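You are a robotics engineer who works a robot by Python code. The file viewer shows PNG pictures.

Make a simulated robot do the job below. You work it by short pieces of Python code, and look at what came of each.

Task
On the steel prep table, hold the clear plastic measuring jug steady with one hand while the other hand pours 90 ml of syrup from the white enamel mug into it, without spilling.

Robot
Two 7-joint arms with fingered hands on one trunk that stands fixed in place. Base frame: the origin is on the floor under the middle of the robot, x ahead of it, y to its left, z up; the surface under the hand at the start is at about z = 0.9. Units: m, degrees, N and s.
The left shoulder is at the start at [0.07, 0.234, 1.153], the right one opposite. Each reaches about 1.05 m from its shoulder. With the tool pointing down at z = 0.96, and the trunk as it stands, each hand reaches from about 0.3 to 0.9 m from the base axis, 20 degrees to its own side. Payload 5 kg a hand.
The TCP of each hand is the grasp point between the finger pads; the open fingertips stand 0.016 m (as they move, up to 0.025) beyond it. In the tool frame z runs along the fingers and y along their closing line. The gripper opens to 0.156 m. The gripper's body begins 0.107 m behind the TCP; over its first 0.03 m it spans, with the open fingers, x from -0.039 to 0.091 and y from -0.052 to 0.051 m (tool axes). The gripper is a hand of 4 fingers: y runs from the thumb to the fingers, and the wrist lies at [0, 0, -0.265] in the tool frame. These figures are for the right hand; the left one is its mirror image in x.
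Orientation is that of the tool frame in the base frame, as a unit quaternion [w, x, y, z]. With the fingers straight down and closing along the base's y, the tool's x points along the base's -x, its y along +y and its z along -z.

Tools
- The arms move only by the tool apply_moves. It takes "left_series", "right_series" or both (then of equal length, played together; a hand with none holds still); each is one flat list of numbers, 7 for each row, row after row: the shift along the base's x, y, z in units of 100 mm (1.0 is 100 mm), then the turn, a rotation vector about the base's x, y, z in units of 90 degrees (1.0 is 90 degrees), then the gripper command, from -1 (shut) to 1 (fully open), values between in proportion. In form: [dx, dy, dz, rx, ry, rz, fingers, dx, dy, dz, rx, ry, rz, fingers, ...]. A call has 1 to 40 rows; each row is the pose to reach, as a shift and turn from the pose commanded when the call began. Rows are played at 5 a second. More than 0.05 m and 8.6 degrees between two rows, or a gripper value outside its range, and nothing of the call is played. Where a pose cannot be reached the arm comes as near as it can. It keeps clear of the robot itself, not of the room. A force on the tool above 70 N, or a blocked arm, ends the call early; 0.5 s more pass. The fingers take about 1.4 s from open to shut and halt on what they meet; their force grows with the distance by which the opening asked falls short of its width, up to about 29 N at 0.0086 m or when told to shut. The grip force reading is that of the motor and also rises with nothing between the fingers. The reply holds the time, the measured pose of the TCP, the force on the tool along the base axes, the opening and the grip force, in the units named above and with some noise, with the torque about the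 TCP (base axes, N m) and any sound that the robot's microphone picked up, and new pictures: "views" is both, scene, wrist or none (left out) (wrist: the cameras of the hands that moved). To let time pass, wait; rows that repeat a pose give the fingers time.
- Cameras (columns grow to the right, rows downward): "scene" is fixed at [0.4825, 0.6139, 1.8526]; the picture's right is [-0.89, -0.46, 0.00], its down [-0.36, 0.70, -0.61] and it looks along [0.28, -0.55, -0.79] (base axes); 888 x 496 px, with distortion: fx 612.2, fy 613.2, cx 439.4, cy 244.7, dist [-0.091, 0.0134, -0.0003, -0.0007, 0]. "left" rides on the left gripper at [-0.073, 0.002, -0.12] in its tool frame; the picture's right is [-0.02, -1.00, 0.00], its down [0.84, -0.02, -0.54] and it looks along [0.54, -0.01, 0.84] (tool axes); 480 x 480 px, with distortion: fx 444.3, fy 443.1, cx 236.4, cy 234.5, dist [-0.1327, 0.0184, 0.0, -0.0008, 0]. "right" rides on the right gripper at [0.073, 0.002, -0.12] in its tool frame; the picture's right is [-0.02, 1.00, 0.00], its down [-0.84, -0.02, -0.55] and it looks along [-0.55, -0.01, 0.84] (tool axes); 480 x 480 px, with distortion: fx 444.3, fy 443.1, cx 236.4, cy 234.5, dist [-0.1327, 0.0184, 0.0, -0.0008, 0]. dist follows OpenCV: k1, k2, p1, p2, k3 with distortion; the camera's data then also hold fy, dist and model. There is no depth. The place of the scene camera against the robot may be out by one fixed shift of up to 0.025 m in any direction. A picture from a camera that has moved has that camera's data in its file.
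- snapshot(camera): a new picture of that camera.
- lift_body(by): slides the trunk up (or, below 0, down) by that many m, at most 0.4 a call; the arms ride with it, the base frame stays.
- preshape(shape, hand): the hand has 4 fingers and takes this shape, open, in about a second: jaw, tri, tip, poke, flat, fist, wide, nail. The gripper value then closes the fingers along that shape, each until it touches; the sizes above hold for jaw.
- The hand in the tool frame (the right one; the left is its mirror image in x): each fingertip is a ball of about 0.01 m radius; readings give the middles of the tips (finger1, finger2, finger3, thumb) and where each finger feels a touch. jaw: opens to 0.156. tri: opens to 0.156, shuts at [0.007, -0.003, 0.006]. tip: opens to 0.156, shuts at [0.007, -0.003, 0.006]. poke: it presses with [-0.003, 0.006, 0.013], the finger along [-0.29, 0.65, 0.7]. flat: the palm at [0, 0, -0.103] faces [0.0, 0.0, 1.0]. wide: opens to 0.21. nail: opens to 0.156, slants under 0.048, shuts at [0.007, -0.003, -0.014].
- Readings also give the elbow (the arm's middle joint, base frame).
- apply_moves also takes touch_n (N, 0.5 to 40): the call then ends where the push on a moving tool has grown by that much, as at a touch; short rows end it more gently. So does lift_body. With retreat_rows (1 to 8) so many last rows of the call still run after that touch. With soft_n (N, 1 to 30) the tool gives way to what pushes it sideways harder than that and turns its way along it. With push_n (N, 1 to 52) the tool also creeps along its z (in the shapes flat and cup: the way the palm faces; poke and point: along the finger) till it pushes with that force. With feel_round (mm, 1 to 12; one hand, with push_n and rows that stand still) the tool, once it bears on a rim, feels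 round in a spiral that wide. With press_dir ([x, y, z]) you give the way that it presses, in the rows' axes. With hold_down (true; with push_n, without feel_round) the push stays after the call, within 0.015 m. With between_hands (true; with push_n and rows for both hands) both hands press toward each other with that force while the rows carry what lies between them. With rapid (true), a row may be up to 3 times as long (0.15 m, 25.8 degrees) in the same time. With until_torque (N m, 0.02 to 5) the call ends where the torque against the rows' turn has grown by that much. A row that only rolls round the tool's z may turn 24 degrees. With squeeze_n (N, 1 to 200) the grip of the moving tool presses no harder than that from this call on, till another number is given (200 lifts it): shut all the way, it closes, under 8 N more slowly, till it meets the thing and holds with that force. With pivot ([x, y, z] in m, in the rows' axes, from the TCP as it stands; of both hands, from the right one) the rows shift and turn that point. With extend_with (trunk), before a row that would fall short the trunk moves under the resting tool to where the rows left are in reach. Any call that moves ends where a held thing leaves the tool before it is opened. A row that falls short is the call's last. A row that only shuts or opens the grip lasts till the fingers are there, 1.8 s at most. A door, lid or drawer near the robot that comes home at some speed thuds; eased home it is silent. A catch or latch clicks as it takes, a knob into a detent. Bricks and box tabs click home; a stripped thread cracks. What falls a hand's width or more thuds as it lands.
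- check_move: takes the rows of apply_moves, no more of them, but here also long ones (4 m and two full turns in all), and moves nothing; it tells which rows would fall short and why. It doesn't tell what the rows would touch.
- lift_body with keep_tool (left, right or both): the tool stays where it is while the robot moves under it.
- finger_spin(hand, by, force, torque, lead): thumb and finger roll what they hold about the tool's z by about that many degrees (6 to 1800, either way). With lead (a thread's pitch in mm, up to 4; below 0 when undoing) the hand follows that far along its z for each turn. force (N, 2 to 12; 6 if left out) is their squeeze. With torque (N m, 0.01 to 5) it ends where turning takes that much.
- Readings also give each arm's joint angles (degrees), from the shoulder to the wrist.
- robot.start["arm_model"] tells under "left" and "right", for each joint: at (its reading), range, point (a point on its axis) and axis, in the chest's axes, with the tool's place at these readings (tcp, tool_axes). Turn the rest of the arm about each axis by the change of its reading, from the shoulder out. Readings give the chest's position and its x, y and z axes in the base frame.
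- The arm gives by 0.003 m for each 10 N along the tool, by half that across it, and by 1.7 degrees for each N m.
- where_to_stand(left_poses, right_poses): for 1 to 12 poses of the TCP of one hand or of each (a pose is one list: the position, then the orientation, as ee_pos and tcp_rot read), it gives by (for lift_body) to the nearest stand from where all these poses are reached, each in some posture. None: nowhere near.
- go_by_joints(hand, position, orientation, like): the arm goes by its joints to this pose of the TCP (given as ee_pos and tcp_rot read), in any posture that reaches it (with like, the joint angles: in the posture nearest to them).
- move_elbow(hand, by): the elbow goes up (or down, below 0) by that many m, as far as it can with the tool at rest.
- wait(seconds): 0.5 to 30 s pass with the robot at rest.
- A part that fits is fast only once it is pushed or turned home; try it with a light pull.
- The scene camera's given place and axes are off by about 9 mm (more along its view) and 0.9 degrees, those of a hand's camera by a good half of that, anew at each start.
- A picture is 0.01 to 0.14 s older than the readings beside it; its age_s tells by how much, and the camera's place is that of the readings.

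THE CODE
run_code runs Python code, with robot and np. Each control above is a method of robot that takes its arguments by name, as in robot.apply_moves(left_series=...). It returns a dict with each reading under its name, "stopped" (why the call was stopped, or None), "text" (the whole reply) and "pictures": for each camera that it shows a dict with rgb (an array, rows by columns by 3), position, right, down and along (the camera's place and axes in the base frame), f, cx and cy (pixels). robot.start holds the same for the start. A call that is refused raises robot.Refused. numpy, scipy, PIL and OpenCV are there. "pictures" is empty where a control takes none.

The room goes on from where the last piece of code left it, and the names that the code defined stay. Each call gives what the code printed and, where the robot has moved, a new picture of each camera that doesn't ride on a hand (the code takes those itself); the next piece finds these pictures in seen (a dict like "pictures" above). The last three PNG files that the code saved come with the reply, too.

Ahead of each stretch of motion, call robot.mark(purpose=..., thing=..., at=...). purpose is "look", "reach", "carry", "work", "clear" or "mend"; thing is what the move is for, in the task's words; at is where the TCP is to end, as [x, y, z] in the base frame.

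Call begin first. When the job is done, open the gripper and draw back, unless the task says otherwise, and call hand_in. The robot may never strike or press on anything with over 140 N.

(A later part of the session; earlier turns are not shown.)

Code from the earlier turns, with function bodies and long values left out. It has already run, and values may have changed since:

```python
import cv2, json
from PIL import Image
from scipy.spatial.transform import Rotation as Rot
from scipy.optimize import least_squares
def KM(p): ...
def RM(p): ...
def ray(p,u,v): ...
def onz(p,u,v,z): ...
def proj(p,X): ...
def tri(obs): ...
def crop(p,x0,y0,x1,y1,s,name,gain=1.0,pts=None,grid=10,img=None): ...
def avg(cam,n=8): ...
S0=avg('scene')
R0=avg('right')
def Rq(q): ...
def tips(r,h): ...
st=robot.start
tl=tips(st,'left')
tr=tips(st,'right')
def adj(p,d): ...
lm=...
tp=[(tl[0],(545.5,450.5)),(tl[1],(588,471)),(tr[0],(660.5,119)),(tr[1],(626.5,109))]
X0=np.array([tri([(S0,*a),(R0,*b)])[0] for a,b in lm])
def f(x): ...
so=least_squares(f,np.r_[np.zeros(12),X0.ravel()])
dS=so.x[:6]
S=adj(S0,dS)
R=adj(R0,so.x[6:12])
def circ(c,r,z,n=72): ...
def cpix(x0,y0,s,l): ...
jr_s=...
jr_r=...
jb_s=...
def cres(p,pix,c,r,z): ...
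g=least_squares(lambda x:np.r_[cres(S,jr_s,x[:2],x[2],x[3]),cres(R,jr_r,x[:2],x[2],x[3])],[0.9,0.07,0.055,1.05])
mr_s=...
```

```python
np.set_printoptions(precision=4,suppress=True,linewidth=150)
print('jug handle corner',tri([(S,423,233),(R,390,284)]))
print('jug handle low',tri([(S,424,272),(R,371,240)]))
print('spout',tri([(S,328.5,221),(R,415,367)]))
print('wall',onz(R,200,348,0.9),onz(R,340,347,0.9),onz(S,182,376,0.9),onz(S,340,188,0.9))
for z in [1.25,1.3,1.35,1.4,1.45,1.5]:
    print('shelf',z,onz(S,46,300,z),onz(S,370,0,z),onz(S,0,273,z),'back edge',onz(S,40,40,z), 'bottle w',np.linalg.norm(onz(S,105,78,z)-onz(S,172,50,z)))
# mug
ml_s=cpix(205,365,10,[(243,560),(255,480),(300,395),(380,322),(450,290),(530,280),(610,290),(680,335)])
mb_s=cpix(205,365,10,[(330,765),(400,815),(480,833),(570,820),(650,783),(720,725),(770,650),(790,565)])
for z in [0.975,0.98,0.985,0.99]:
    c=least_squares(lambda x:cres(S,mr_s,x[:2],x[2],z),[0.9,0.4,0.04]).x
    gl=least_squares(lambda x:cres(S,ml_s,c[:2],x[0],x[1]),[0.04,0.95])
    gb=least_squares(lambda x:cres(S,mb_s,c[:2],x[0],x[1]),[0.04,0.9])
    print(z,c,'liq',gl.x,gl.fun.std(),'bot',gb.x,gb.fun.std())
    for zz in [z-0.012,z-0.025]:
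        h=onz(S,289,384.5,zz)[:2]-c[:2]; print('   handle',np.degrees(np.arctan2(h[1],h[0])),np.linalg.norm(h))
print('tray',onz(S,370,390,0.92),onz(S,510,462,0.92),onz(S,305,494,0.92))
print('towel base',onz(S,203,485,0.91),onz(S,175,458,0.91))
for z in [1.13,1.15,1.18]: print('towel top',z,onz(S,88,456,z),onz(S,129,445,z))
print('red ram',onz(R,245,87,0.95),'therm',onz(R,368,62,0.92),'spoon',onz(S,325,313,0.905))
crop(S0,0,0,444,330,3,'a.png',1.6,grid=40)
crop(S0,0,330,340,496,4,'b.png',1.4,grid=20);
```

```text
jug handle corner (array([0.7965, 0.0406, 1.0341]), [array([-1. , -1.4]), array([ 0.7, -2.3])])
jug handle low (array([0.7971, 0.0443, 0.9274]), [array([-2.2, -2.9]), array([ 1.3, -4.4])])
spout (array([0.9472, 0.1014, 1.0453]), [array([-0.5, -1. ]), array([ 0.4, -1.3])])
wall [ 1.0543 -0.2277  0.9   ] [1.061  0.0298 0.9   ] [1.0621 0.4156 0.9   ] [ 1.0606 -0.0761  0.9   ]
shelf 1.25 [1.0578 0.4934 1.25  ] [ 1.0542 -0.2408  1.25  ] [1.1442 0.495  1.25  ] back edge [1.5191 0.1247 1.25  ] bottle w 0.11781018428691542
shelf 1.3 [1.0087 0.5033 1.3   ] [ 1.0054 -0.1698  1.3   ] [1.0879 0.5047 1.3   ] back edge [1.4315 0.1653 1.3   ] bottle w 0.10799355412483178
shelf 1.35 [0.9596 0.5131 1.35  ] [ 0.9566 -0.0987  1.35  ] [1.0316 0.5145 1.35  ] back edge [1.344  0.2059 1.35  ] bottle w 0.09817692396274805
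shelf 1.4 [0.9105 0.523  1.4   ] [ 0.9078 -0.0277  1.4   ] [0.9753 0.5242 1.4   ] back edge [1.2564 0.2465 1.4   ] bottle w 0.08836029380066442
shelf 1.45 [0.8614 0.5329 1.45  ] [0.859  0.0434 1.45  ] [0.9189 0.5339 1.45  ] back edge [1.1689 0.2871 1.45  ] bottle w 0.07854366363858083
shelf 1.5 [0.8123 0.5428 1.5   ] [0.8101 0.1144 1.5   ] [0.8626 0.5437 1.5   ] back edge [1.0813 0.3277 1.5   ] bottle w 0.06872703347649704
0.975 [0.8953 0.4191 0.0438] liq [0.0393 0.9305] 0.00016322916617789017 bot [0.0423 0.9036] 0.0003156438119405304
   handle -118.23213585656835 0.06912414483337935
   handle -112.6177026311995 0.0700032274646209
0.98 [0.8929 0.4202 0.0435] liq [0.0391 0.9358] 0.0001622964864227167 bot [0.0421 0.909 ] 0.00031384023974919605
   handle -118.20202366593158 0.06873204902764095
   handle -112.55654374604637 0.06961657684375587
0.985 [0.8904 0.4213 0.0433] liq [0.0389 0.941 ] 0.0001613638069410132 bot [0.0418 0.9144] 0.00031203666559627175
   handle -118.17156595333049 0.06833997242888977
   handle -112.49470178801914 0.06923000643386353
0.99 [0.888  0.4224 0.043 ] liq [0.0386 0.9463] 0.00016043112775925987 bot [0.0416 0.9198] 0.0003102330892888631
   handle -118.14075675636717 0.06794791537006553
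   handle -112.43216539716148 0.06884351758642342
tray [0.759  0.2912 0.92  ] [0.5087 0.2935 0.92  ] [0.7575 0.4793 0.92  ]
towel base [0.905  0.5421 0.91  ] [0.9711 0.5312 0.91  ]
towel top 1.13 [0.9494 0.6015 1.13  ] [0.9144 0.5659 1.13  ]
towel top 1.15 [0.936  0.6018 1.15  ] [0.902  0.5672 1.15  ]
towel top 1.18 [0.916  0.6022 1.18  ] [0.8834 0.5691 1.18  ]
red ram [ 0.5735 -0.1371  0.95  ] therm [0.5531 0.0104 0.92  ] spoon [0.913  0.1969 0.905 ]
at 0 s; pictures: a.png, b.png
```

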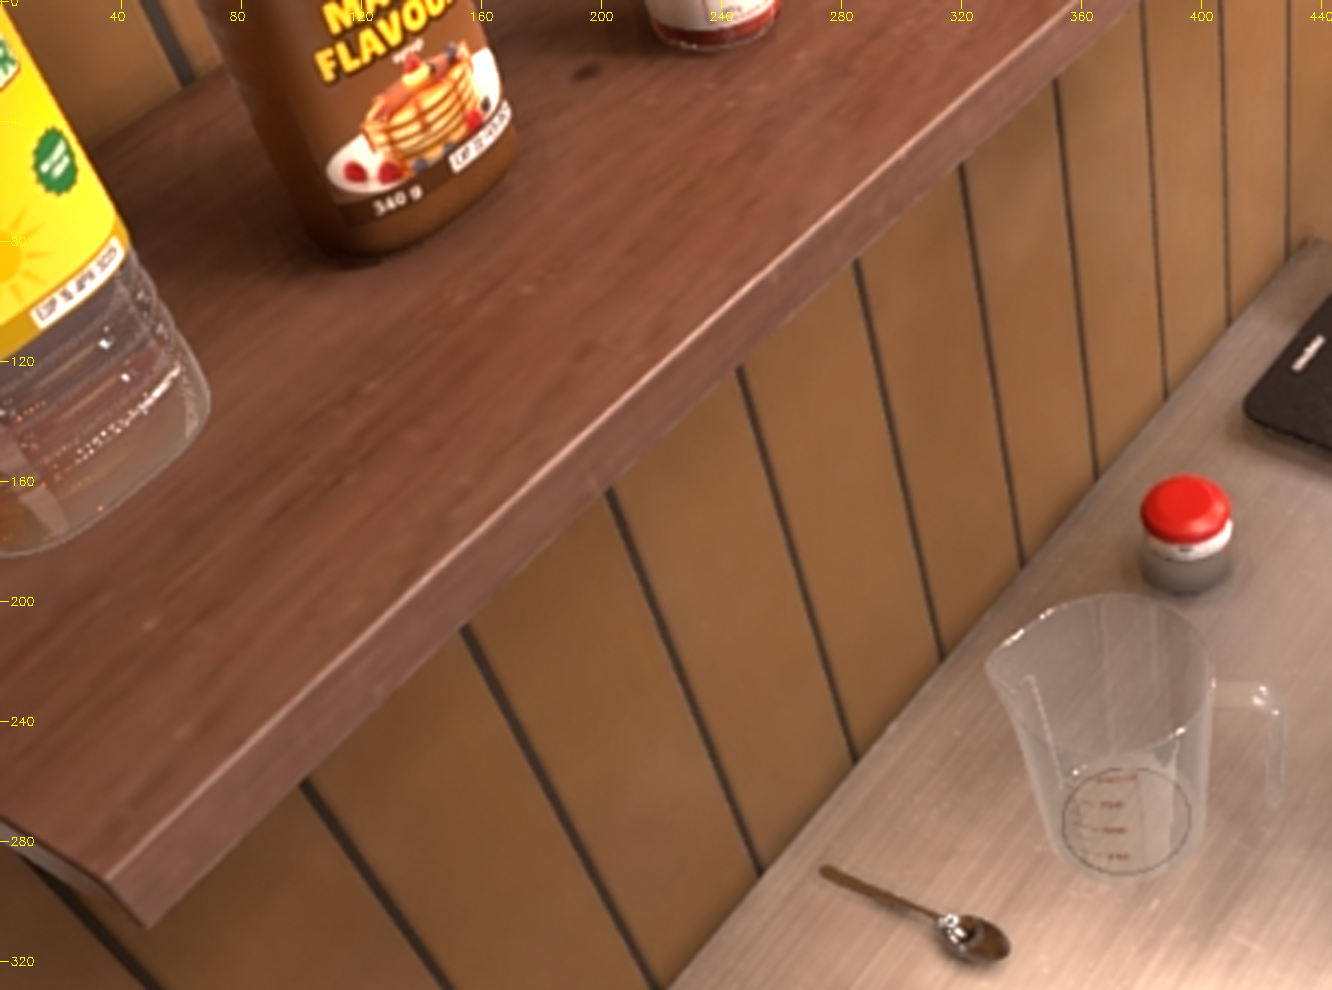

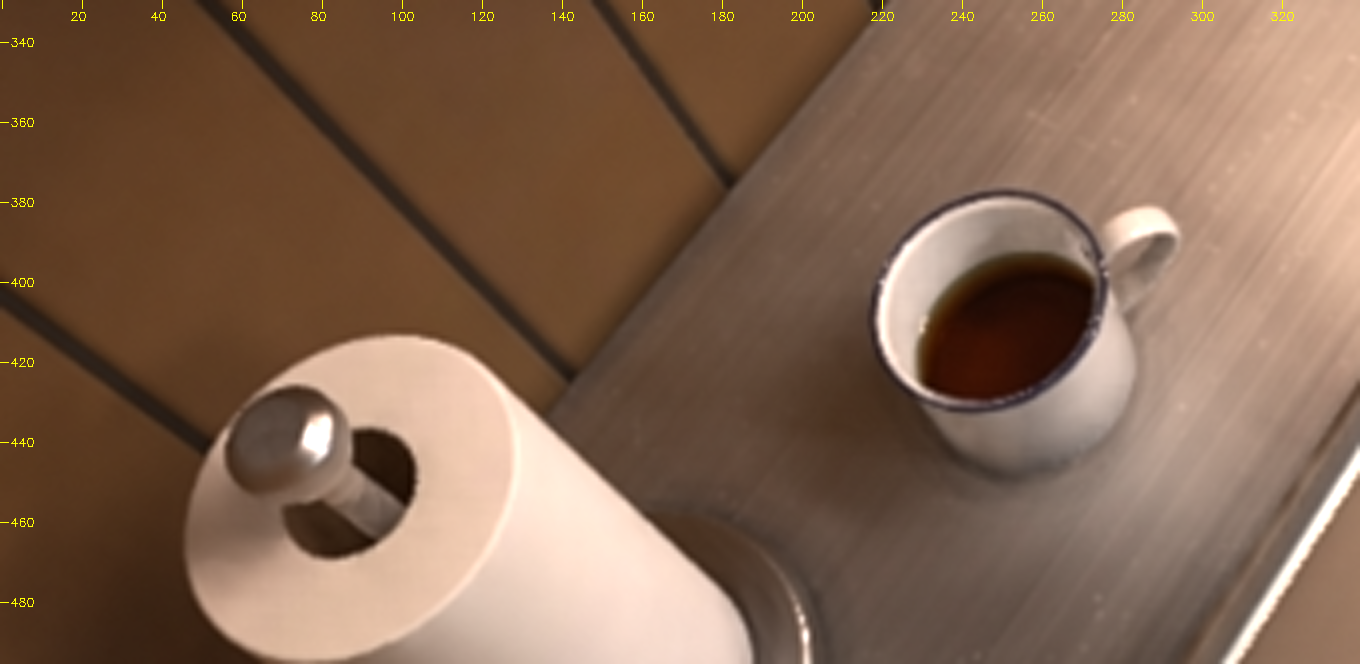

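```python
RB={'left':Rot.from_matrix(np.array([[0,0,-1],[0,1,0],[1,0,0]]).T),'right':Rot.from_matrix(np.array([[0,0,1],[0,-1,0],[1,0,0]]).T)}
def ori(h,head,pitch,roll=0): return Rot.from_euler('ZYX',[head,pitch,roll],degrees=True)*RB[h]
def wq(R): q=R.as_quat(); return [q[3],q[0],q[1],q[2]]
CMD={h:[np.array(st[h+'_ee_pos']),Rq(st[h+'_tcp_rot'])] for h in ['left','right']}
def ease(t): t=np.clip(t,0,1); return t*t*(3-2*t)
def trap(t,a=0.25):
    t=float(np.clip(t,0,1)); v=1/(1-a)
    return v*t*t/(2*a) if t<a else (1-v*(1-t)**2/(2*a) if t>1-a else v*(t-a/2))
def gv(gap): return float(np.clip(-1+2*gap/0.156,-1,1))
def rows(h,path):
    p0,R0_=CMD[h]; out=[]; prev=np.zeros(3); lp,lR=p0,R0_; ms=ma=0
    for p,R_,g in path:
        rv=(R_*R0_.inv()).as_rotvec(); n=np.linalg.norm(rv)
        if n>1e-6:
            alt=rv-2*np.pi*rv/n
            if np.linalg.norm(alt-prev)<np.linalg.norm(rv-prev): rv=alt
        prev=rv
        ms=max(ms,np.linalg.norm(p-lp)); ma=max(ma,np.degrees((R_*lR.inv()).magnitude())); lp,lR=p,R_
        out+=list((np.array(p)-p0)/0.1)+list(rv/(np.pi/2))+[g]
    rows.info=(round(ms,4),round(ma,2))
    return [float(x) for x in out]
LAST={}
def move(left=None,right=None,check=False,**kw):
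    a={}
    for h,pa in (('left',left),('right',right)):
        if pa is not None:
            a[h+'_series']=rows(h,pa)
            if check: print(h,rows.info)
    if check: return robot.check_move(**a)
    r=robot.apply_moves(**a,**kw)
    for h,pa in (('left',left),('right',right)):
        if pa is not None:
            if r['stopped'] is None: CMD[h]=[np.array(pa[-1][0]),pa[-1][1]]
            else: CMD[h]=[np.array(r[h+'_ee_pos']),Rq(r[h+'_tcp_rot'])]
    LAST['r']=r
    return r
def bez(P_,t):
    P_=[np.array(p,float) for p in P_]
    while len(P_)>1: P_=[a*(1-t)+b*t for a,b in zip(P_[:-1],P_[1:])]
    return P_[0]
mugc=np.array([0.894,0.420]); jugc=np.array([0.881,0.076])
LH,LP=52,20; RH,RP=22,14
RL=ori('left',LH,LP); RR=ori('right',RH,RP)
gl_=np.r_[mugc,0.941]-0.006*RL.apply([0,0,1]); gr_=np.array([0.797,0.042,0.985])
preL=gl_-0.115*RL.apply([0,0,1])+[0,0,0.005]; preR=gr_-0.085*RR.apply([0,0,1])
print(preL,preR)
print(np.degrees((ori('left',0,90).inv()*CMD['left'][1]).magnitude()),np.degrees((ori('right',0,90,180).inv()*CMD['right'][1]).magnitude()))
N=36
def pathL():
    p0=CMD['left'][0]; out=[]
    for i in range(1,N+1):
        t=trap(i/N)
        out.append((bez([p0,p0+[0.12,0.01,-0.05],preL-0.08*RL.apply([0,0,1])*[1,0.3,1]+[0,0,0.03],preL],t),ori('left',LH*t,90+(LP-90)*t),1.0))
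    return out
def pathR(sg=1):
    p0=CMD['right'][0]; out=[]
    for i in range(1,N+1):
        t=trap(i/N)
        out.append((bez([p0,p0+[0.08,0.0,-0.10],preR-0.06*RR.apply([0,0,1])+[0,0,0.04],preR],t),ori('right',RH*t,90+(RP-90)*t,sg*180*(1-t)),1+(gv(0.10)-1)*t))
    return out
print(move(pathL(),pathR(1),check=True)['text'])
print(move(None,pathR(-1),check=True)['text'])
```

```text
[0.824  0.3304 0.9874] [0.7205 0.0111 1.0056]
0.11459152082900123 1.4528904249413225e-14
left (np.float64(0.0209), np.float64(3.23))
right (np.float64(0.0182), np.float64(7.97))
left hand would fall short: row 32, 33, 34, 35, 36 (row 32: joint 1, 2 at its end (1 is at the shoulder); short by 0.004 m and 1.0 degrees; another posture of the arm reaches the last pose; with extend_with the robot looks for a place from which the rows are in reach)
left fingertips at the last pose, as now bent (base frame): [[0.763, 0.395, 1.007], [0.753, 0.383, 0.965], [0.892, 0.274, 0.965], [0.901, 0.286, 1.007]]
right fingertips at the last pose, as now bent (base frame): [[0.763, -0.066, 1.026], [0.753, -0.07, 0.983], [0.688, 0.091, 0.983], [0.697, 0.095, 1.026]]
right (np.float64(0.0182), np.float64(6.92))
right hand would fall short: row 13, 14, 15, 16, 17, 18, 19, 20, 21, 22, 23, 24, 25, 26, 27, 28, 29, 30, 31, 32, 33, 34, 35, 36 (row 13: joint 2, 7 at its end (1 is at the shoulder); short by 0.01 m and 4.0 degrees; another posture of the arm reaches the last pose; with extend_with the robot looks for a place from which the rows are in reach)
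right fingertips at the last pose, as now bent (base frame): [[0.763, -0.066, 1.026], [0.753, -0.07, 0.983], [0.688, 0.091, 0.983], [0.697, 0.095, 1.026]]
at 0 s; pictures: scene
```

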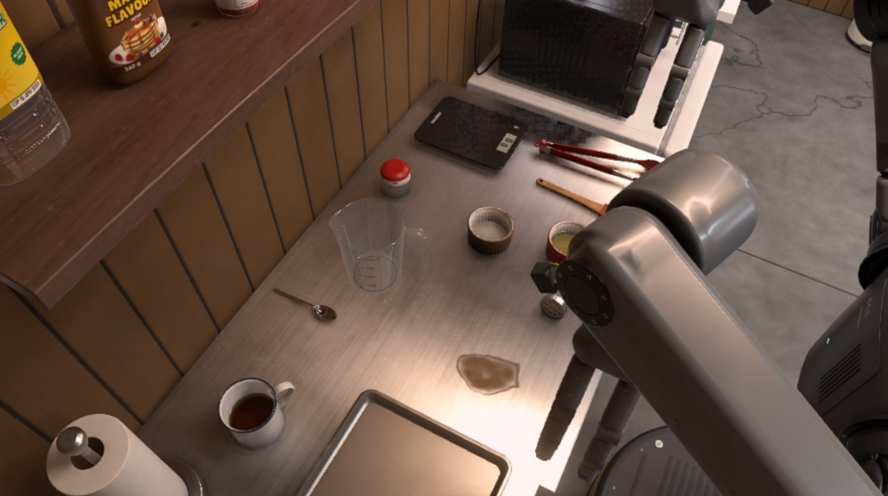

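```python
AM=st['arm_model']
def fk(h,q,chest=np.array([-0.0005,0,1.1531]),full=False):
    m=AM[h]; Rm=np.eye(3); t=np.zeros(3); pts=[]; axs=[]
    for i in range(7):
        p=np.array(m['point'][i]); a=np.array(m['axis'][i]); a=a/np.linalg.norm(a)
        pts.append(Rm@p+t+chest); axs.append(Rm@a)
        Ri=Rot.from_rotvec(a*np.radians(q[i]-m['at'][i])).as_matrix()
        t=t+Rm@(p-Ri@p); Rm=Rm@Ri
    pos=Rm@np.array(m['tcp'])+t+chest; Rt=Rm@np.array(m['tool_axes']).T
    if full: return pos,Rt,np.array(pts),np.array(axs)
    return pos,Rt
def ik(h,p,R_,q0,dz=0,w=1e-4):
    lo,hi=np.array(AM[h]['range']).T; ch=np.array([-0.0005,0,1.1531+dz]); q0=np.clip(q0,lo+1e-3,hi-1e-3)
    def f(q):
        a,b=fk(h,q,ch); return np.r_[(a-p),0.3*(Rot.from_matrix(b)*R_.inv()).as_rotvec(),w*np.radians(q-q0)]
    s=least_squares(f,q0,bounds=(lo,hi),x_scale=50,max_nfev=60); return s.x,np.linalg.norm(s.fun[:6])
print(fk('left',AM['left']['at']))
rng=np.random.default_rng(0)
def sols(h,p,R_,dz=0,n=25):
    lo,hi=np.array(AM[h]['range']).T; out=[]
    for i in range(n):
        q,e=ik(h,p,R_,rng.uniform(lo,hi),dz)
        if e<1e-3: out.append((q,fk(h,q,np.array([0,0,1.1531+dz]),True)[2][3]))
    out.sort(key=lambda s:-s[1][2]); return out
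for nm,p in [('pre',preL),('grasp',gl_)]:
    print(nm)
    for q,e in sols('left',p,RL): print(q.round(0),e.round(3))
```

```text
(array([0.4449, 0.2956, 1.2667]), array([[-1.    , -0.0013,  0.0002],
       [-0.0013,  1.    ,  0.    ],
       [-0.0003,  0.    , -1.    ]]))
pre
[  85.   39.  -85.   84. -164.   97.    1.] [0.364 0.427 1.131]
[  85.   39.  -85.   84. -164.   97.    1.] [0.364 0.427 1.131]
[  84.   39.  -99.   90.   18.  -98. -163.] [0.36  0.43  1.115]
[  80.   39.  -95.   89.   15.  -98. -165.] [0.359 0.43  1.102]
[  70.   37.  -81.   88.    5.  -99. -172.] [0.352 0.421 1.055]
[ 51.  27. -53.  83. -18. -97. 172.] [0.333 0.369 0.962]
[ 50.  27. -53.  83. -18. -97. 172.] [0.333 0.369 0.961]
[ 48.  24. -48.  83. -22. -96. 169.] [0.33  0.356 0.948]
[ 44.  21. -27.  92. 151.  94. -32.] [0.323 0.345 0.934]
[ 43.  18. -39.  81. -31. -92. 163.] [0.321 0.322 0.922]
[ 41.  16. -22.  92. 145.  92. -36.] [0.316 0.319 0.915]
[ 35. -23.   7.  77. -78. -64. 144.] [0.285 0.1   0.907]
[ 35. -23.   7.  77. -78. -64. 144.] [0.285 0.102 0.906]
[ 37.   5. -23.  79. -47. -85. 154.] [0.307 0.251 0.892]
[ 34.  -4.  -4.  95. 125.  79. -49.] [0.292 0.206 0.88 ]
grasp
[  89.   36.  -96.   65. -159.   80.    3.] [0.374 0.413 1.145]
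[  91.   36. -116.   74.   26.  -80. -158.] [0.371 0.418 1.145]
[  87.   36.  -93.   66. -161.   80.    2.] [0.372 0.416 1.135]
[  84.   37.  -88.   66. -164.   81.    0.] [0.369 0.418 1.123]
[ 51.  25. -47.  66. -20. -80. 172.] [0.34  0.358 0.963]
[ 51.  25. -47.  66. -20. -80. 172.] [0.34  0.358 0.963]
[ 51.  25. -47.  66. -20. -80. 172.] [0.34  0.358 0.963]
[ 51.  25. -47.  66. -20. -80. 172.] [0.34  0.358 0.963]
[ 51.  25. -47.  66. -20. -80. 172.] [0.34  0.358 0.963]
[ 47.  21. -23.  74. 151.  79. -29.] [0.335 0.349 0.95 ]
[ 46. -23.  31.  80. 105.  48. -56.] [0.327 0.112 0.944]
[ 47.  20. -38.  64. -28. -78. 168.] [0.336 0.333 0.944]
[ 43.   8. -19.  62. -45. -71. 159.] [0.331 0.271 0.919]
[ 41.  -9.  13.  79. 120.  61. -49.] [0.323 0.188 0.911]
[ 41.   0.   4.  78. 128.  67. -45.] [0.324 0.236 0.908]
at 0 s; pictures: none, as the robot has not moved
```

```python
LH,LP=50,30
RL=ori('left',LH,LP)
gl_=np.r_[mugc,0.940]-0.006*RL.apply([0,0,1]); preL=gl_-0.12*RL.apply([0,0,1])
ZR=0.978
def mug_pose(lip,head,tilt,side=-45,RLg=None,gl=None,mc=None,zr=None,rl=0.043):
    # pose of TCP such that the pouring lip is at lip; head = hand heading when upright; side = pour direction relative to heading
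    RLg=RL if RLg is None else RLg; gl=gl_ if gl is None else gl; mc=mugc if mc is None else mc; zr=ZR if zr is None else zr
    a0=np.radians(LH+side); lip0=np.r_[mc+rl*np.array([np.cos(a0),np.sin(a0)]),zr]
    a=np.radians(head+side); ax=np.array([-np.sin(a),np.cos(a),0])
    D=Rot.from_rotvec(ax*np.radians(tilt))*Rot.from_euler('z',head-LH,degrees=True)
    return np.array(lip)+D.apply(gl-lip0),D*RLg
for q,e in sols('left',preL,RL,n=30): print(q.round(0),e.round(3))
def sim(q,head):
    seq=[(preL,RL),(gl_,RL)]
    pe,Re=mug_pose([0.881,0.10,1.13],head,0)
    for t in np.linspace(0.1,1,10):
        seq.append((bez([gl_,gl_+[0,0,0.15],pe+[0,0.12,0.0],pe],t),ori('left',LH+(head-LH)*t,LP)))
    for ti in [15,30,45,55,65,75]: seq.append(mug_pose([0.881,0.08,1.10],head,ti))
    for p,R_ in seq:
        for k in range(2): q,e=ik('left',p,R_,q)
        pts=fk('left',q,full=True)[2]
        print(q.round(0),round(e,4),'elb',pts[3].round(2),'wr',pts[5].round(2))
sim(np.array([95,38,-100,80,-145,95,5.]),-35)
```

```text
[ -62.  146.   45.   95.   53.  -81. -152.] [0.351 0.41  1.275]
[ 116.   33. -124.   79. -126.   81.   10.] [0.356 0.402 1.274]
[ -64.  147.   56.   79. -126.   81.    9.] [0.356 0.402 1.273]
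[ -64.  147.   56.   79. -126.   81.    9.] [0.356 0.402 1.273]
[ 113.   35. -119.   79. -129.   83.    8.] [0.356 0.411 1.258]
[ 109.   37. -112.   80. -134.   85.    6.] [0.357 0.422 1.236]
[ 104.   40. -117.   94.   41.  -89. -159.] [0.353 0.438 1.208]
[ 100.   40.  -99.   81. -142.   90.    1.] [0.357 0.435 1.198]
[  59.   33.  -58.   87.    2. -100.  172.] [0.344 0.4   1.006]
[ 50.  24. -43.  85. -12. -98. 162.] [0.339 0.356 0.96 ]
[ 45.  17. -17.  91. 155.  96. -42.] [0.332 0.324 0.935]
[ 42. -23.   9.  78. -67. -72. 133.] [0.31  0.101 0.931]
[ 42. -23.   9.  78. -67. -72. 133.] [0.31  0.101 0.931]
[ 44.  14. -15.  92. 152.  95. -44.] [0.33  0.309 0.926]
[ 44.  13. -29.  83. -27. -94. 153.] [0.331 0.295 0.924]
[ 40. -23.  15.  96. 118.  73. -66.] [0.303 0.104 0.922]
[ 40. -23.  15.  96. 118.  73. -66.] [0.303 0.104 0.922]
[ 40. -23.  15.  96. 119.  73. -66.] [0.304 0.105 0.922]
[ 43.   8. -24.  82. -32. -92. 149.] [0.328 0.271 0.916]
[ 40. -15.  -1.  79. -58. -78. 136.] [0.314 0.145 0.915]
[ 40. -11.  -5.  79. -53. -81. 138.] [0.317 0.167 0.91 ]
[ 40. -10.  -6.  79. -53. -82. 138.] [0.317 0.17  0.909]
[ 40.  -9.  -6.  79. -52. -82. 139.] [0.318 0.175 0.909]
[ 41.   1. -17.  81. -40. -88. 144.] [0.324 0.231 0.908]
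[ 40.  -3. -12.  80. -46. -86. 142.] [0.321 0.206 0.907]
[ 39. -10.   5.  95. 129.  82. -60.] [0.312 0.175 0.903]
[  97.   41.  -94.   81. -145.   91.   -0.] 0.0 elb [0.36 0.44 1.19] wr [0.68 0.16 1.14]
[  91.   38.  -95.   64. -147.   76.   -4.] 0.0 elb [0.37 0.42 1.16] wr [0.74 0.24 1.08]
[  94.   44.  -94.   71. -145.   72.  -11.] 0.0 elb [0.34 0.45 1.17] wr [0.72 0.26 1.12]
[  97.   49.  -93.   77. -142.   67.  -18.] 0.0 elb [0.32 0.48 1.18] wr [0.7  0.27 1.15]
[  98.   53.  -92.   81. -137.   61.  -26.] 0.0 elb [0.31 0.49 1.19] wr [0.68 0.29 1.17]
[  99.   55.  -91.   83. -132.   56.  -34.] 0.0 elb [0.29 0.5  1.19] wr [0.66 0.29 1.19]
[  99.   57.  -90.   84. -126.   51.  -43.] 0.0 elb [0.29 0.51 1.19] wr [0.65 0.3  1.21]
[  99.   58.  -89.   84. -118.   46.  -53.] 0.0 elb [0.28 0.51 1.19] wr [0.65 0.3  1.22]
[  97.   57.  -88.   84. -109.   42.  -64.] 0.0 elb [0.29 0.51 1.18] wr [0.65 0.29 1.22]
[  95.   56.  -86.   82. -100.   39.  -77.] 0.0 elb [0.29 0.51 1.18] wr [0.65 0.29 1.23]
[ 92.  54. -83.  79. -89.  38. -91.] 0.0 elb [0.3  0.5  1.16] wr [0.66 0.28 1.23]
[  88.   50.  -79.   76.  -80.   40. -105.] 0.0 elb [0.32 0.48 1.15] wr [0.68 0.28 1.23]
[  95.   45.  -85.   74.  -91.   49. -101.] 0.0 elb [0.34 0.46 1.18] wr [0.69 0.22 1.25]
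[ 102.   39.  -89.   70.  -97.   61. -103.] 0.0 elb [0.36 0.43 1.22] wr [0.69 0.18 1.29]
[ 108.   31.  -93.   64. -102.   71. -106.] 0.0 elb [0.37 0.39 1.25] wr [0.7  0.13 1.32]
[ 110.   25.  -96.   59. -104.   77. -110.] 0.0 elb [0.38 0.35 1.27] wr [0.71 0.09 1.33]
[ 112.   19.  -99.   54. -107.   82. -114.] 0.0 elb [0.39 0.31 1.28] wr [0.72 0.05 1.33]
[ 113.   12. -102.   48. -110.   86. -118.] 0.0 elb [0.39 0.27 1.29] wr [0.72 0.01 1.33]
at 0 s; pictures: none, as the robot has not moved
```

```python
qs=np.array(st['left_joint angles'])
qL,e=ik('left',preL,RL,np.array([104,39,-104,80,-139,88,3.]));print(qL,e,preL)
for t in np.linspace(0,1,11):
    p,Rm,pts,_=fk('left',qs+(qL-qs)*t,full=True); print(round(t,1),p.round(3),'z',Rm[:,2].round(2),'elb',pts[3].round(2),'wr',pts[5].round(2))
pr=pathR(1)
ext=[(preR+(gr_-preR)*t,RR,-0.5) for t in (0.25,0.5,0.75,1.0)]
print(move(None,pr+ext,check=True)['text'])
q=np.array(st['right_joint angles'])
for p,R_,g in (pr+ext)[1::2]:
    for k in range(2): q,e=ik('right',p,R_,q)
    pts=fk('right',q,full=True)[2]; print(q.round(0),round(e,4),'elb',pts[3].round(2),'wr',pts[5].round(2),p.round(2))
```

```text
[ 103.5853   39.0221 -104.1736   80.4874 -138.7507   88.0216    3.0303] 8.562566482909978e-10 [0.8239 0.3364 1.003 ]
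0.0 [0.445 0.296 1.267] z [ 0. -0. -1.] elb [0.1  0.5  1.39] wr [0.44 0.3  1.53]
0.1 [0.462 0.399 1.242] z [ 0.09 -0.04 -1.  ] elb [0.07 0.53 1.34] wr [0.44 0.41 1.5 ]
0.2 [0.475 0.48  1.189] z [ 0.13 -0.06 -0.99] elb [0.06 0.56 1.28] wr [0.44 0.5  1.45]
0.3 [0.495 0.526 1.118] z [ 0.14 -0.08 -0.99] elb [0.06 0.58 1.23] wr [0.46 0.55 1.38]
0.4 [0.526 0.538 1.043] z [ 0.13 -0.08 -0.99] elb [0.09 0.59 1.18] wr [0.49 0.56 1.3 ]
0.5 [0.567 0.52  0.976] z [ 0.11 -0.04 -0.99] elb [0.13 0.58 1.14] wr [0.54 0.53 1.24]
0.6 [0.616 0.482 0.928] z [ 0.11  0.05 -0.99] elb [0.18 0.57 1.12] wr [0.59 0.47 1.19]
0.7 [0.667 0.437 0.904] z [ 0.15  0.19 -0.97] elb [0.24 0.54 1.12] wr [0.63 0.39 1.16]
0.8 [0.719 0.395 0.906] z [ 0.24  0.36 -0.9 ] elb [0.29 0.51 1.13] wr [0.65 0.3  1.14]
0.9 [0.773 0.362 0.938] z [ 0.39  0.53 -0.75] elb [0.33 0.47 1.17] wr [0.67 0.22 1.14]
1.0 [0.824 0.336 1.003] z [ 0.56  0.66 -0.5 ] elb [0.36 0.43 1.21] wr [0.68 0.16 1.14]
right (np.float64(0.0213), np.float64(7.97))
right hand would fall short: row 39, 40 (row 39: joint 1, 2, 5 at its end (1 is at the shoulder); short by 0.011 m and 1.0 degrees; another posture of the arm reaches the last pose; with extend_with the robot looks for a place from which the rows are in reach)
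right fingertips at the last pose, as now bent (base frame): [[0.839, -0.035, 1.005], [0.829, -0.039, 0.962], [0.764, 0.122, 0.962], [0.774, 0.126, 1.005]]
[-29. 147.  61.  73. -46. 113. 124.] 0.0 elb [ 0.23 -0.4   1.42] wr [ 0.51 -0.14  1.6 ] [ 0.52 -0.14  1.34]
[-28. 146.  60.  75. -46. 110. 119.] 0.0 elb [ 0.23 -0.41  1.42] wr [ 0.51 -0.14  1.59] [ 0.52 -0.14  1.33]
[-28. 144.  61.  78. -49. 106. 112.] 0.0 elb [ 0.23 -0.42  1.41] wr [ 0.51 -0.14  1.58] [ 0.53 -0.14  1.32]
[-30. 142.  62.  82. -53. 101. 102.] 0.0 elb [ 0.23 -0.43  1.4 ] wr [ 0.5  -0.14  1.56] [ 0.55 -0.14  1.3 ]
[-31. 139.  64.  88. -58.  95.  90.] 0.0 elb [ 0.23 -0.44  1.39] wr [ 0.49 -0.14  1.53] [ 0.56 -0.13  1.27]
[-33. 137.  65.  93. -63.  88.  79.] 0.0 elb [ 0.23 -0.45  1.38] wr [ 0.49 -0.13  1.49] [ 0.58 -0.12  1.24]
[-35. 135.  65.  98. -68.  81.  68.] 0.0 elb [ 0.24 -0.46  1.37] wr [ 0.48 -0.12  1.45] [ 0.6  -0.11  1.21]
[-37. 134.  65. 103. -75.  74.  57.] 0.0 elb [ 0.24 -0.47  1.36] wr [ 0.47 -0.11  1.41] [ 0.61 -0.09  1.18]
[-39. 134.  64. 107. -82.  66.  48.] 0.0 elb [ 0.25 -0.47  1.35] wr [ 0.47 -0.11  1.36] [ 0.63 -0.07  1.16]
[-41. 134.  63. 111. -90.  59.  40.] 0.0 elb [ 0.25 -0.47  1.34] wr [ 0.46 -0.1   1.32] [ 0.64 -0.06  1.13]
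[-41. 136.  59. 113. -98.  52.  34.] 0.0 elb [ 0.26 -0.46  1.35] wr [ 0.46 -0.09  1.27] [ 0.66 -0.04  1.1 ]
[ -42.  139.   56.  115. -110.   46.   31.] 0.0 elb [ 0.27 -0.44  1.35] wr [ 0.46 -0.09  1.23] [ 0.67 -0.03  1.08]
[ -45.  141.   55.  117. -125.   43.   30.] 0.0 elb [ 0.29 -0.43  1.35] wr [ 0.47 -0.08  1.18] [ 0.69 -0.01  1.05]
[ -49.  143.   55.  118. -140.   44.   28.] 0.0 elb [ 0.3  -0.42  1.34] wr [ 0.47 -0.08  1.14] [ 0.7  -0.    1.03]
[ -53.  144.   55.  119. -152.   45.   25.] 0.0 elb [ 0.32 -0.42  1.32] wr [ 0.47 -0.08  1.11] [0.71 0.   1.02]
[ -57.  143.   56.  119. -160.   47.   21.] 0.0 elb [ 0.33 -0.42  1.3 ] wr [ 0.48 -0.08  1.09] [0.72 0.01 1.01]
[ -65.  139.   63.  119. -164.   48.   12.] 0.0 elb [ 0.33 -0.44  1.26] wr [ 0.48 -0.08  1.07] [0.72 0.01 1.01]
[ -66.  139.   64.  118. -164.   48.   10.] 0.0035 elb [ 0.34 -0.44  1.26] wr [ 0.48 -0.08  1.07] [0.72 0.01 1.01]
[ -66.  146.   62.  110. -164.   45.   13.] 0.0054 elb [ 0.36 -0.41  1.26] wr [ 0.52 -0.07  1.07] [0.76 0.03 1.  ]
[ -66.  147.   60.  105. -164.   38.   13.] 0.0238 elb [ 0.36 -0.4   1.26] wr [ 0.55 -0.08  1.07] [0.8  0.04 0.98]
at 0 s; pictures: scene
```

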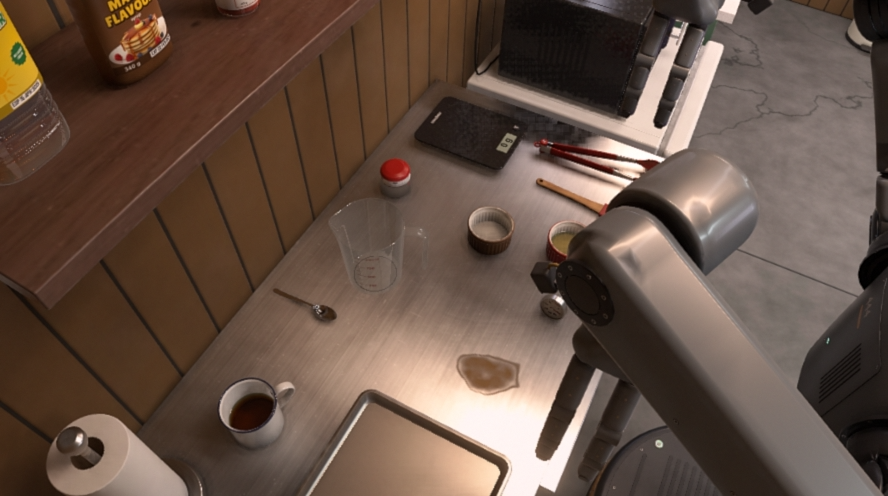

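```python
def margin(h,q):
    lo,hi=np.array(AM[h]['range']).T; return np.minimum(q-lo,hi-q).min()
def best(h,p,R_,q0,dz):
    lo,hi=np.array(AM[h]['range']).T; ch=np.array([-0.0005,0,1.1531+dz])
    q,e=ik(h,p,R_,q0,dz)
    def f(q):
        a,b=fk(h,q,ch); m=np.minimum(q-lo,hi-q)
        return np.r_[(a-p),0.3*(Rot.from_matrix(b)*R_.inv()).as_rotvec(),2e-5*np.maximum(0,25-m)]
    s=least_squares(f,q,bounds=(lo,hi),x_scale=50,max_nfev=60); return s.x,np.linalg.norm(s.fun[:6])
for dz in [0,-0.05,-0.1,-0.15,-0.2]:
    print('dz',dz)
    q,e=best('right',gr_,RR,np.array([-60,143,60,105,-160,38,13.]),dz); print('  R',q.round(0),round(e,4),fk('right',q,np.array([0,0,1.153+dz]),True)[2][3].round(2))
    q,e=best('left',gl_,RL,np.array([-60,145,56,70,-126,75,9.]),dz); print('  L',q.round(0),round(e,4))
    q,e=best('left',*mug_pose([0.881,0.08,1.10],-55,68),np.array([-60,145,70,60,-100,75,-120.]),dz); print('  Lp',q.round(0),round(e,4))
print('right sols')
for q,e in sols('right',gr_,RR,n=40): print(q.round(0),e.round(3))
```

```text
dz 0
  R [ -66.  147.   60.  105. -164.   38.   13.] 0.0238 [ 0.36 -0.4   1.26]
  L [ -66.  147.   46.   68. -123.   63.    8.] 0.0242
  Lp [ -66.  147.   79.   69. -102.   67. -131.] 0.0365
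dz -0.05
  R [ -66.  147.   65.  103. -158.   40.    7.] 0.0054 [ 0.36 -0.4   1.22]
  L [ -66.  147.   52.   65. -123.   68.    2.] 0.0103
  Lp [ -66.  147.   85.   67. -103.   71. -134.] 0.0425
dz -0.1
  R [ -62.  147.   66.  102. -150.   39.    1.] 0.0 [ 0.35 -0.4   1.19]
  L [ -66.  147.   58.   62. -124.   72.   -4.] 0.0004
  Lp [ -66.  147.   90.   66. -105.   74. -137.] 0.052
dz -0.15
  R [ -58.  147.   67.  100. -142.   37.   -5.] 0.0 [ 0.34 -0.4   1.16]
  L [ -63.  147.   60.   61. -123.   73.   -8.] 0.0
  Lp [ -64.  147.   92.   64. -104.   76. -139.] 0.0646
dz -0.2
  R [ -53.  147.   67.   98. -132.   36.  -12.] 0.0 [ 0.33 -0.4   1.13]
  L [ -62.  147.   64.   59. -123.   76.  -13.] 0.0
  Lp [ -61.  147.   92.   63. -102.   76. -141.] 0.0792
right sols
[ 105.   33. -128.  103.   -8.  -42. -148.] [ 0.373 -0.404  1.213]
[  93.   37. -115.  103.   -7.  -43. -161.] [ 0.368 -0.422  1.156]
[ 60.  36. -79. 104.  -6. -44. 167.] [ 0.334 -0.417  1.008]
[ 56.  35. -74. 104.  -6. -45. 163.] [ 0.328 -0.41   0.989]
[ 34.  21. -49. 104.  -6. -46. 135.] [ 0.278 -0.334  0.887]
[ 31.  17. -45. 104.  -6. -47. 130.] [ 0.268 -0.315  0.873]
[ 27.  10. -39. 104.  -6. -47. 120.] [ 0.25  -0.276  0.852]
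[ 27.  10. -39. 104.  -6. -47. 120.] [ 0.249 -0.275  0.852]
[ 15. -23. -18. 103.  -8. -48.  80.] [ 0.18  -0.087  0.852]
[ 15. -22. -19. 103.  -8. -48.  82.] [ 0.182 -0.094  0.849]
[ 16. -16. -22. 103.  -8. -48.  89.] [ 0.192 -0.126  0.84 ]
[ 17. -13. -24. 103.  -8. -48.  92.] [ 0.197 -0.141  0.837]
[ 18.  -8. -27. 104.  -7. -48.  98.] [ 0.207 -0.17   0.834]
at 0 s; pictures: none, as the robot has not moved
```

```python
for RP,z in [(20,1.0),(24,1.0),(26,1.0),(28,1.0),(25,0.99)]:
    RR=ori('right',RH,RP); gr_=np.array([0.800,0.043,z]); preR=gr_-0.085*RR.apply([0,0,1])
    q,e=best('right',gr_,RR,np.array([-60,143,60,105,-150,38,13.]),0); print(RP,z,q.round(0),round(e,4))
    ext=[(preR+(gr_-preR)*t,RR,-0.5) for t in (0.25,0.5,0.75,1.0)]
    print(move(None,pathR(1)+ext,check=True)['text'].split('\n')[0])
for P1,hd,pt,q0 in [([0.78,0.32,1.12],40,45,[110,39,-115,80,-115,88,0.]),([0.76,0.32,1.12],35,50,[110,39,-115,80,-115,88,0.]),([0.78,0.32,1.10],45,40,[115,39,-120,80,-115,88,0.])]:
    qq,e=ik('left',np.array(P1),ori('left',hd,pt),np.array(q0)); print(P1,qq.round(0),e)
    for t in np.linspace(0,1,11):
        p,Rm,pts,_=fk('left',qs+(qq-qs)*t,full=True); print('   ',round(t,1),p.round(3),'z',Rm[:,2].round(2),'elb',pts[3].round(2))
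```

```text
20 1.0 [ -66.  147.   63.  101. -149.   36.   -0.] 0.0163
right (np.float64(0.0213), np.float64(7.9))
right hand would fall short: row 40 (row 40: joint 1, 2 at its end (1 is at the shoulder); short by 0.02 m and 0.0 degrees; another posture of the arm reaches the last pose; with extend_with the robot looks for a place from which the rows are in reach)
24 1.0 [ -66.  147.   64.   98. -140.   35.   -9.] 0.0159
right (np.float64(0.0213), np.float64(7.85))
right hand would fall short: row 40 (row 40: joint 1, 2 at its end (1 is at the shoulder); short by 0.02 m and 0.0 degrees; another posture of the arm reaches the last pose; with extend_with the robot looks for a place from which the rows are in reach)
26 1.0 [ -66.  147.   65.   97. -135.   34.  -14.] 0.0163
right (np.float64(0.0213), np.float64(7.83))
right hand would fall short: row 40 (row 40: joint 1, 2 at its end (1 is at the shoulder); short by 0.02 m and 0.0 degrees; another posture of the arm reaches the last pose; with extend_with the robot looks for a place from which the rows are in reach)
28 1.0 [ -66.  147.   65.   96. -130.   34.  -19.] 0.017
right (np.float64(0.0213), np.float64(7.81))
right hand would fall short: row 40 (row 40: joint 1, 2 at its end (1 is at the shoulder); short by 0.021 m and 0.0 degrees; another posture of the arm reaches the last pose; with extend_with the robot looks for a place from which the rows are in reach)
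25 0.99 [ -66.  147.   64.   98. -139.   34.  -10.] 0.0192
right (np.float64(0.0213), np.float64(7.84))
right hand would fall short: row 40 (row 40: joint 1, 2 at its end (1 is at the shoulder); short by 0.023 m and 0.0 degrees; another posture of the arm reaches the last pose; with extend_with the robot looks for a place from which the rows are in reach)
[0.78, 0.32, 1.12] [ 119.   46. -104.   83. -115.   87.  -16.] 4.2101198633651887e-07
    0.0 [0.445 0.296 1.267] z [ 0. -0. -1.] elb [0.1  0.5  1.39]
    0.1 [0.456 0.388 1.256] z [ 0.11 -0.06 -0.99] elb [0.06 0.53 1.34]
    0.2 [0.466 0.458 1.221] z [ 0.18 -0.12 -0.98] elb [0.04 0.56 1.29]
    0.3 [0.486 0.499 1.171] z [ 0.22 -0.17 -0.96] elb [0.05 0.58 1.24]
    0.4 [0.519 0.507 1.118] z [ 0.24 -0.2  -0.95] elb [0.07 0.58 1.19]
    0.5 [0.563 0.488 1.072] z [ 0.24 -0.2  -0.95] elb [0.11 0.58 1.16]
    0.6 [0.612 0.449 1.042] z [ 0.24 -0.15 -0.96] elb [0.16 0.57 1.14]
    0.7 [0.66  0.402 1.031] z [ 0.27 -0.06 -0.96] elb [0.21 0.56 1.15]
    0.8 [0.705 0.359 1.038] z [ 0.33  0.09 -0.94] elb [0.26 0.53 1.18]
    0.9 [0.745 0.33  1.067] z [ 0.43  0.26 -0.86] elb [0.29 0.5  1.22]
    1.0 [0.78 0.32 1.12] z [ 0.54  0.45 -0.71] elb [0.31 0.47 1.27]
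[0.76, 0.32, 1.12] [ 120.   50. -104.   86. -109.   86.  -22.] 1.8721554943580452e-06
    0.0 [0.445 0.296 1.267] z [ 0. -0. -1.] elb [0.1  0.5  1.39]
    0.1 [0.454 0.384 1.257] z [ 0.11 -0.06 -0.99] elb [0.06 0.53 1.34]
    0.2 [0.463 0.452 1.226] z [ 0.18 -0.12 -0.98] elb [0.04 0.56 1.29]
    0.3 [0.481 0.491 1.18 ] z [ 0.23 -0.18 -0.96] elb [0.04 0.57 1.24]
    0.4 [0.513 0.5   1.131] z [ 0.25 -0.21 -0.94] elb [0.07 0.58 1.2 ]
    0.5 [0.555 0.482 1.089] z [ 0.26 -0.22 -0.94] elb [0.1  0.58 1.16]
    0.6 [0.602 0.445 1.061] z [ 0.26 -0.19 -0.94] elb [0.15 0.58 1.15]
    0.7 [0.648 0.399 1.049] z [ 0.29 -0.12 -0.95] elb [0.2  0.56 1.15]
    0.8 [0.69  0.357 1.054] z [ 0.34  0.01 -0.94] elb [0.24 0.54 1.18]
    0.9 [0.727 0.329 1.076] z [ 0.42  0.18 -0.89] elb [0.27 0.51 1.22]
    1.0 [0.76 0.32 1.12] z [ 0.53  0.37 -0.77] elb [0.29 0.48 1.27]
[0.78, 0.32, 1.1] [ 123.   42. -114.   85. -116.   86.   -6.] 9.113413556813942e-07
    0.0 [0.445 0.296 1.267] z [ 0. -0. -1.] elb [0.1  0.5  1.39]
    0.1 [0.456 0.391 1.251] z [ 0.1  -0.07 -0.99] elb [0.06 0.53 1.34]
    0.2 [0.466 0.461 1.209] z [ 0.16 -0.13 -0.98] elb [0.05 0.56 1.29]
    0.3 [0.488 0.496 1.152] z [ 0.2  -0.18 -0.96] elb [0.05 0.58 1.23]
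    0.4 [0.523 0.497 1.093] z [ 0.2  -0.21 -0.96] elb [0.08 0.59 1.18]
    0.5 [0.568 0.467 1.045] z [ 0.2  -0.2  -0.96] elb [0.12 0.58 1.15]
    0.6 [0.616 0.421 1.014] z [ 0.2  -0.14 -0.97] elb [0.18 0.57 1.14]
    0.7 [0.662 0.372 1.001] z [ 0.23 -0.03 -0.97] elb [0.23 0.55 1.15]
    0.8 [0.705 0.333 1.009] z [ 0.3   0.14 -0.94] elb [0.27 0.52 1.19]
    0.9 [0.744 0.315 1.04 ] z [ 0.42  0.34 -0.84] elb [0.3  0.49 1.24]
    1.0 [0.78 0.32 1.1 ] z [ 0.54  0.54 -0.64] elb [0.31 0.45 1.29]
at 0 s; pictures: scene
```

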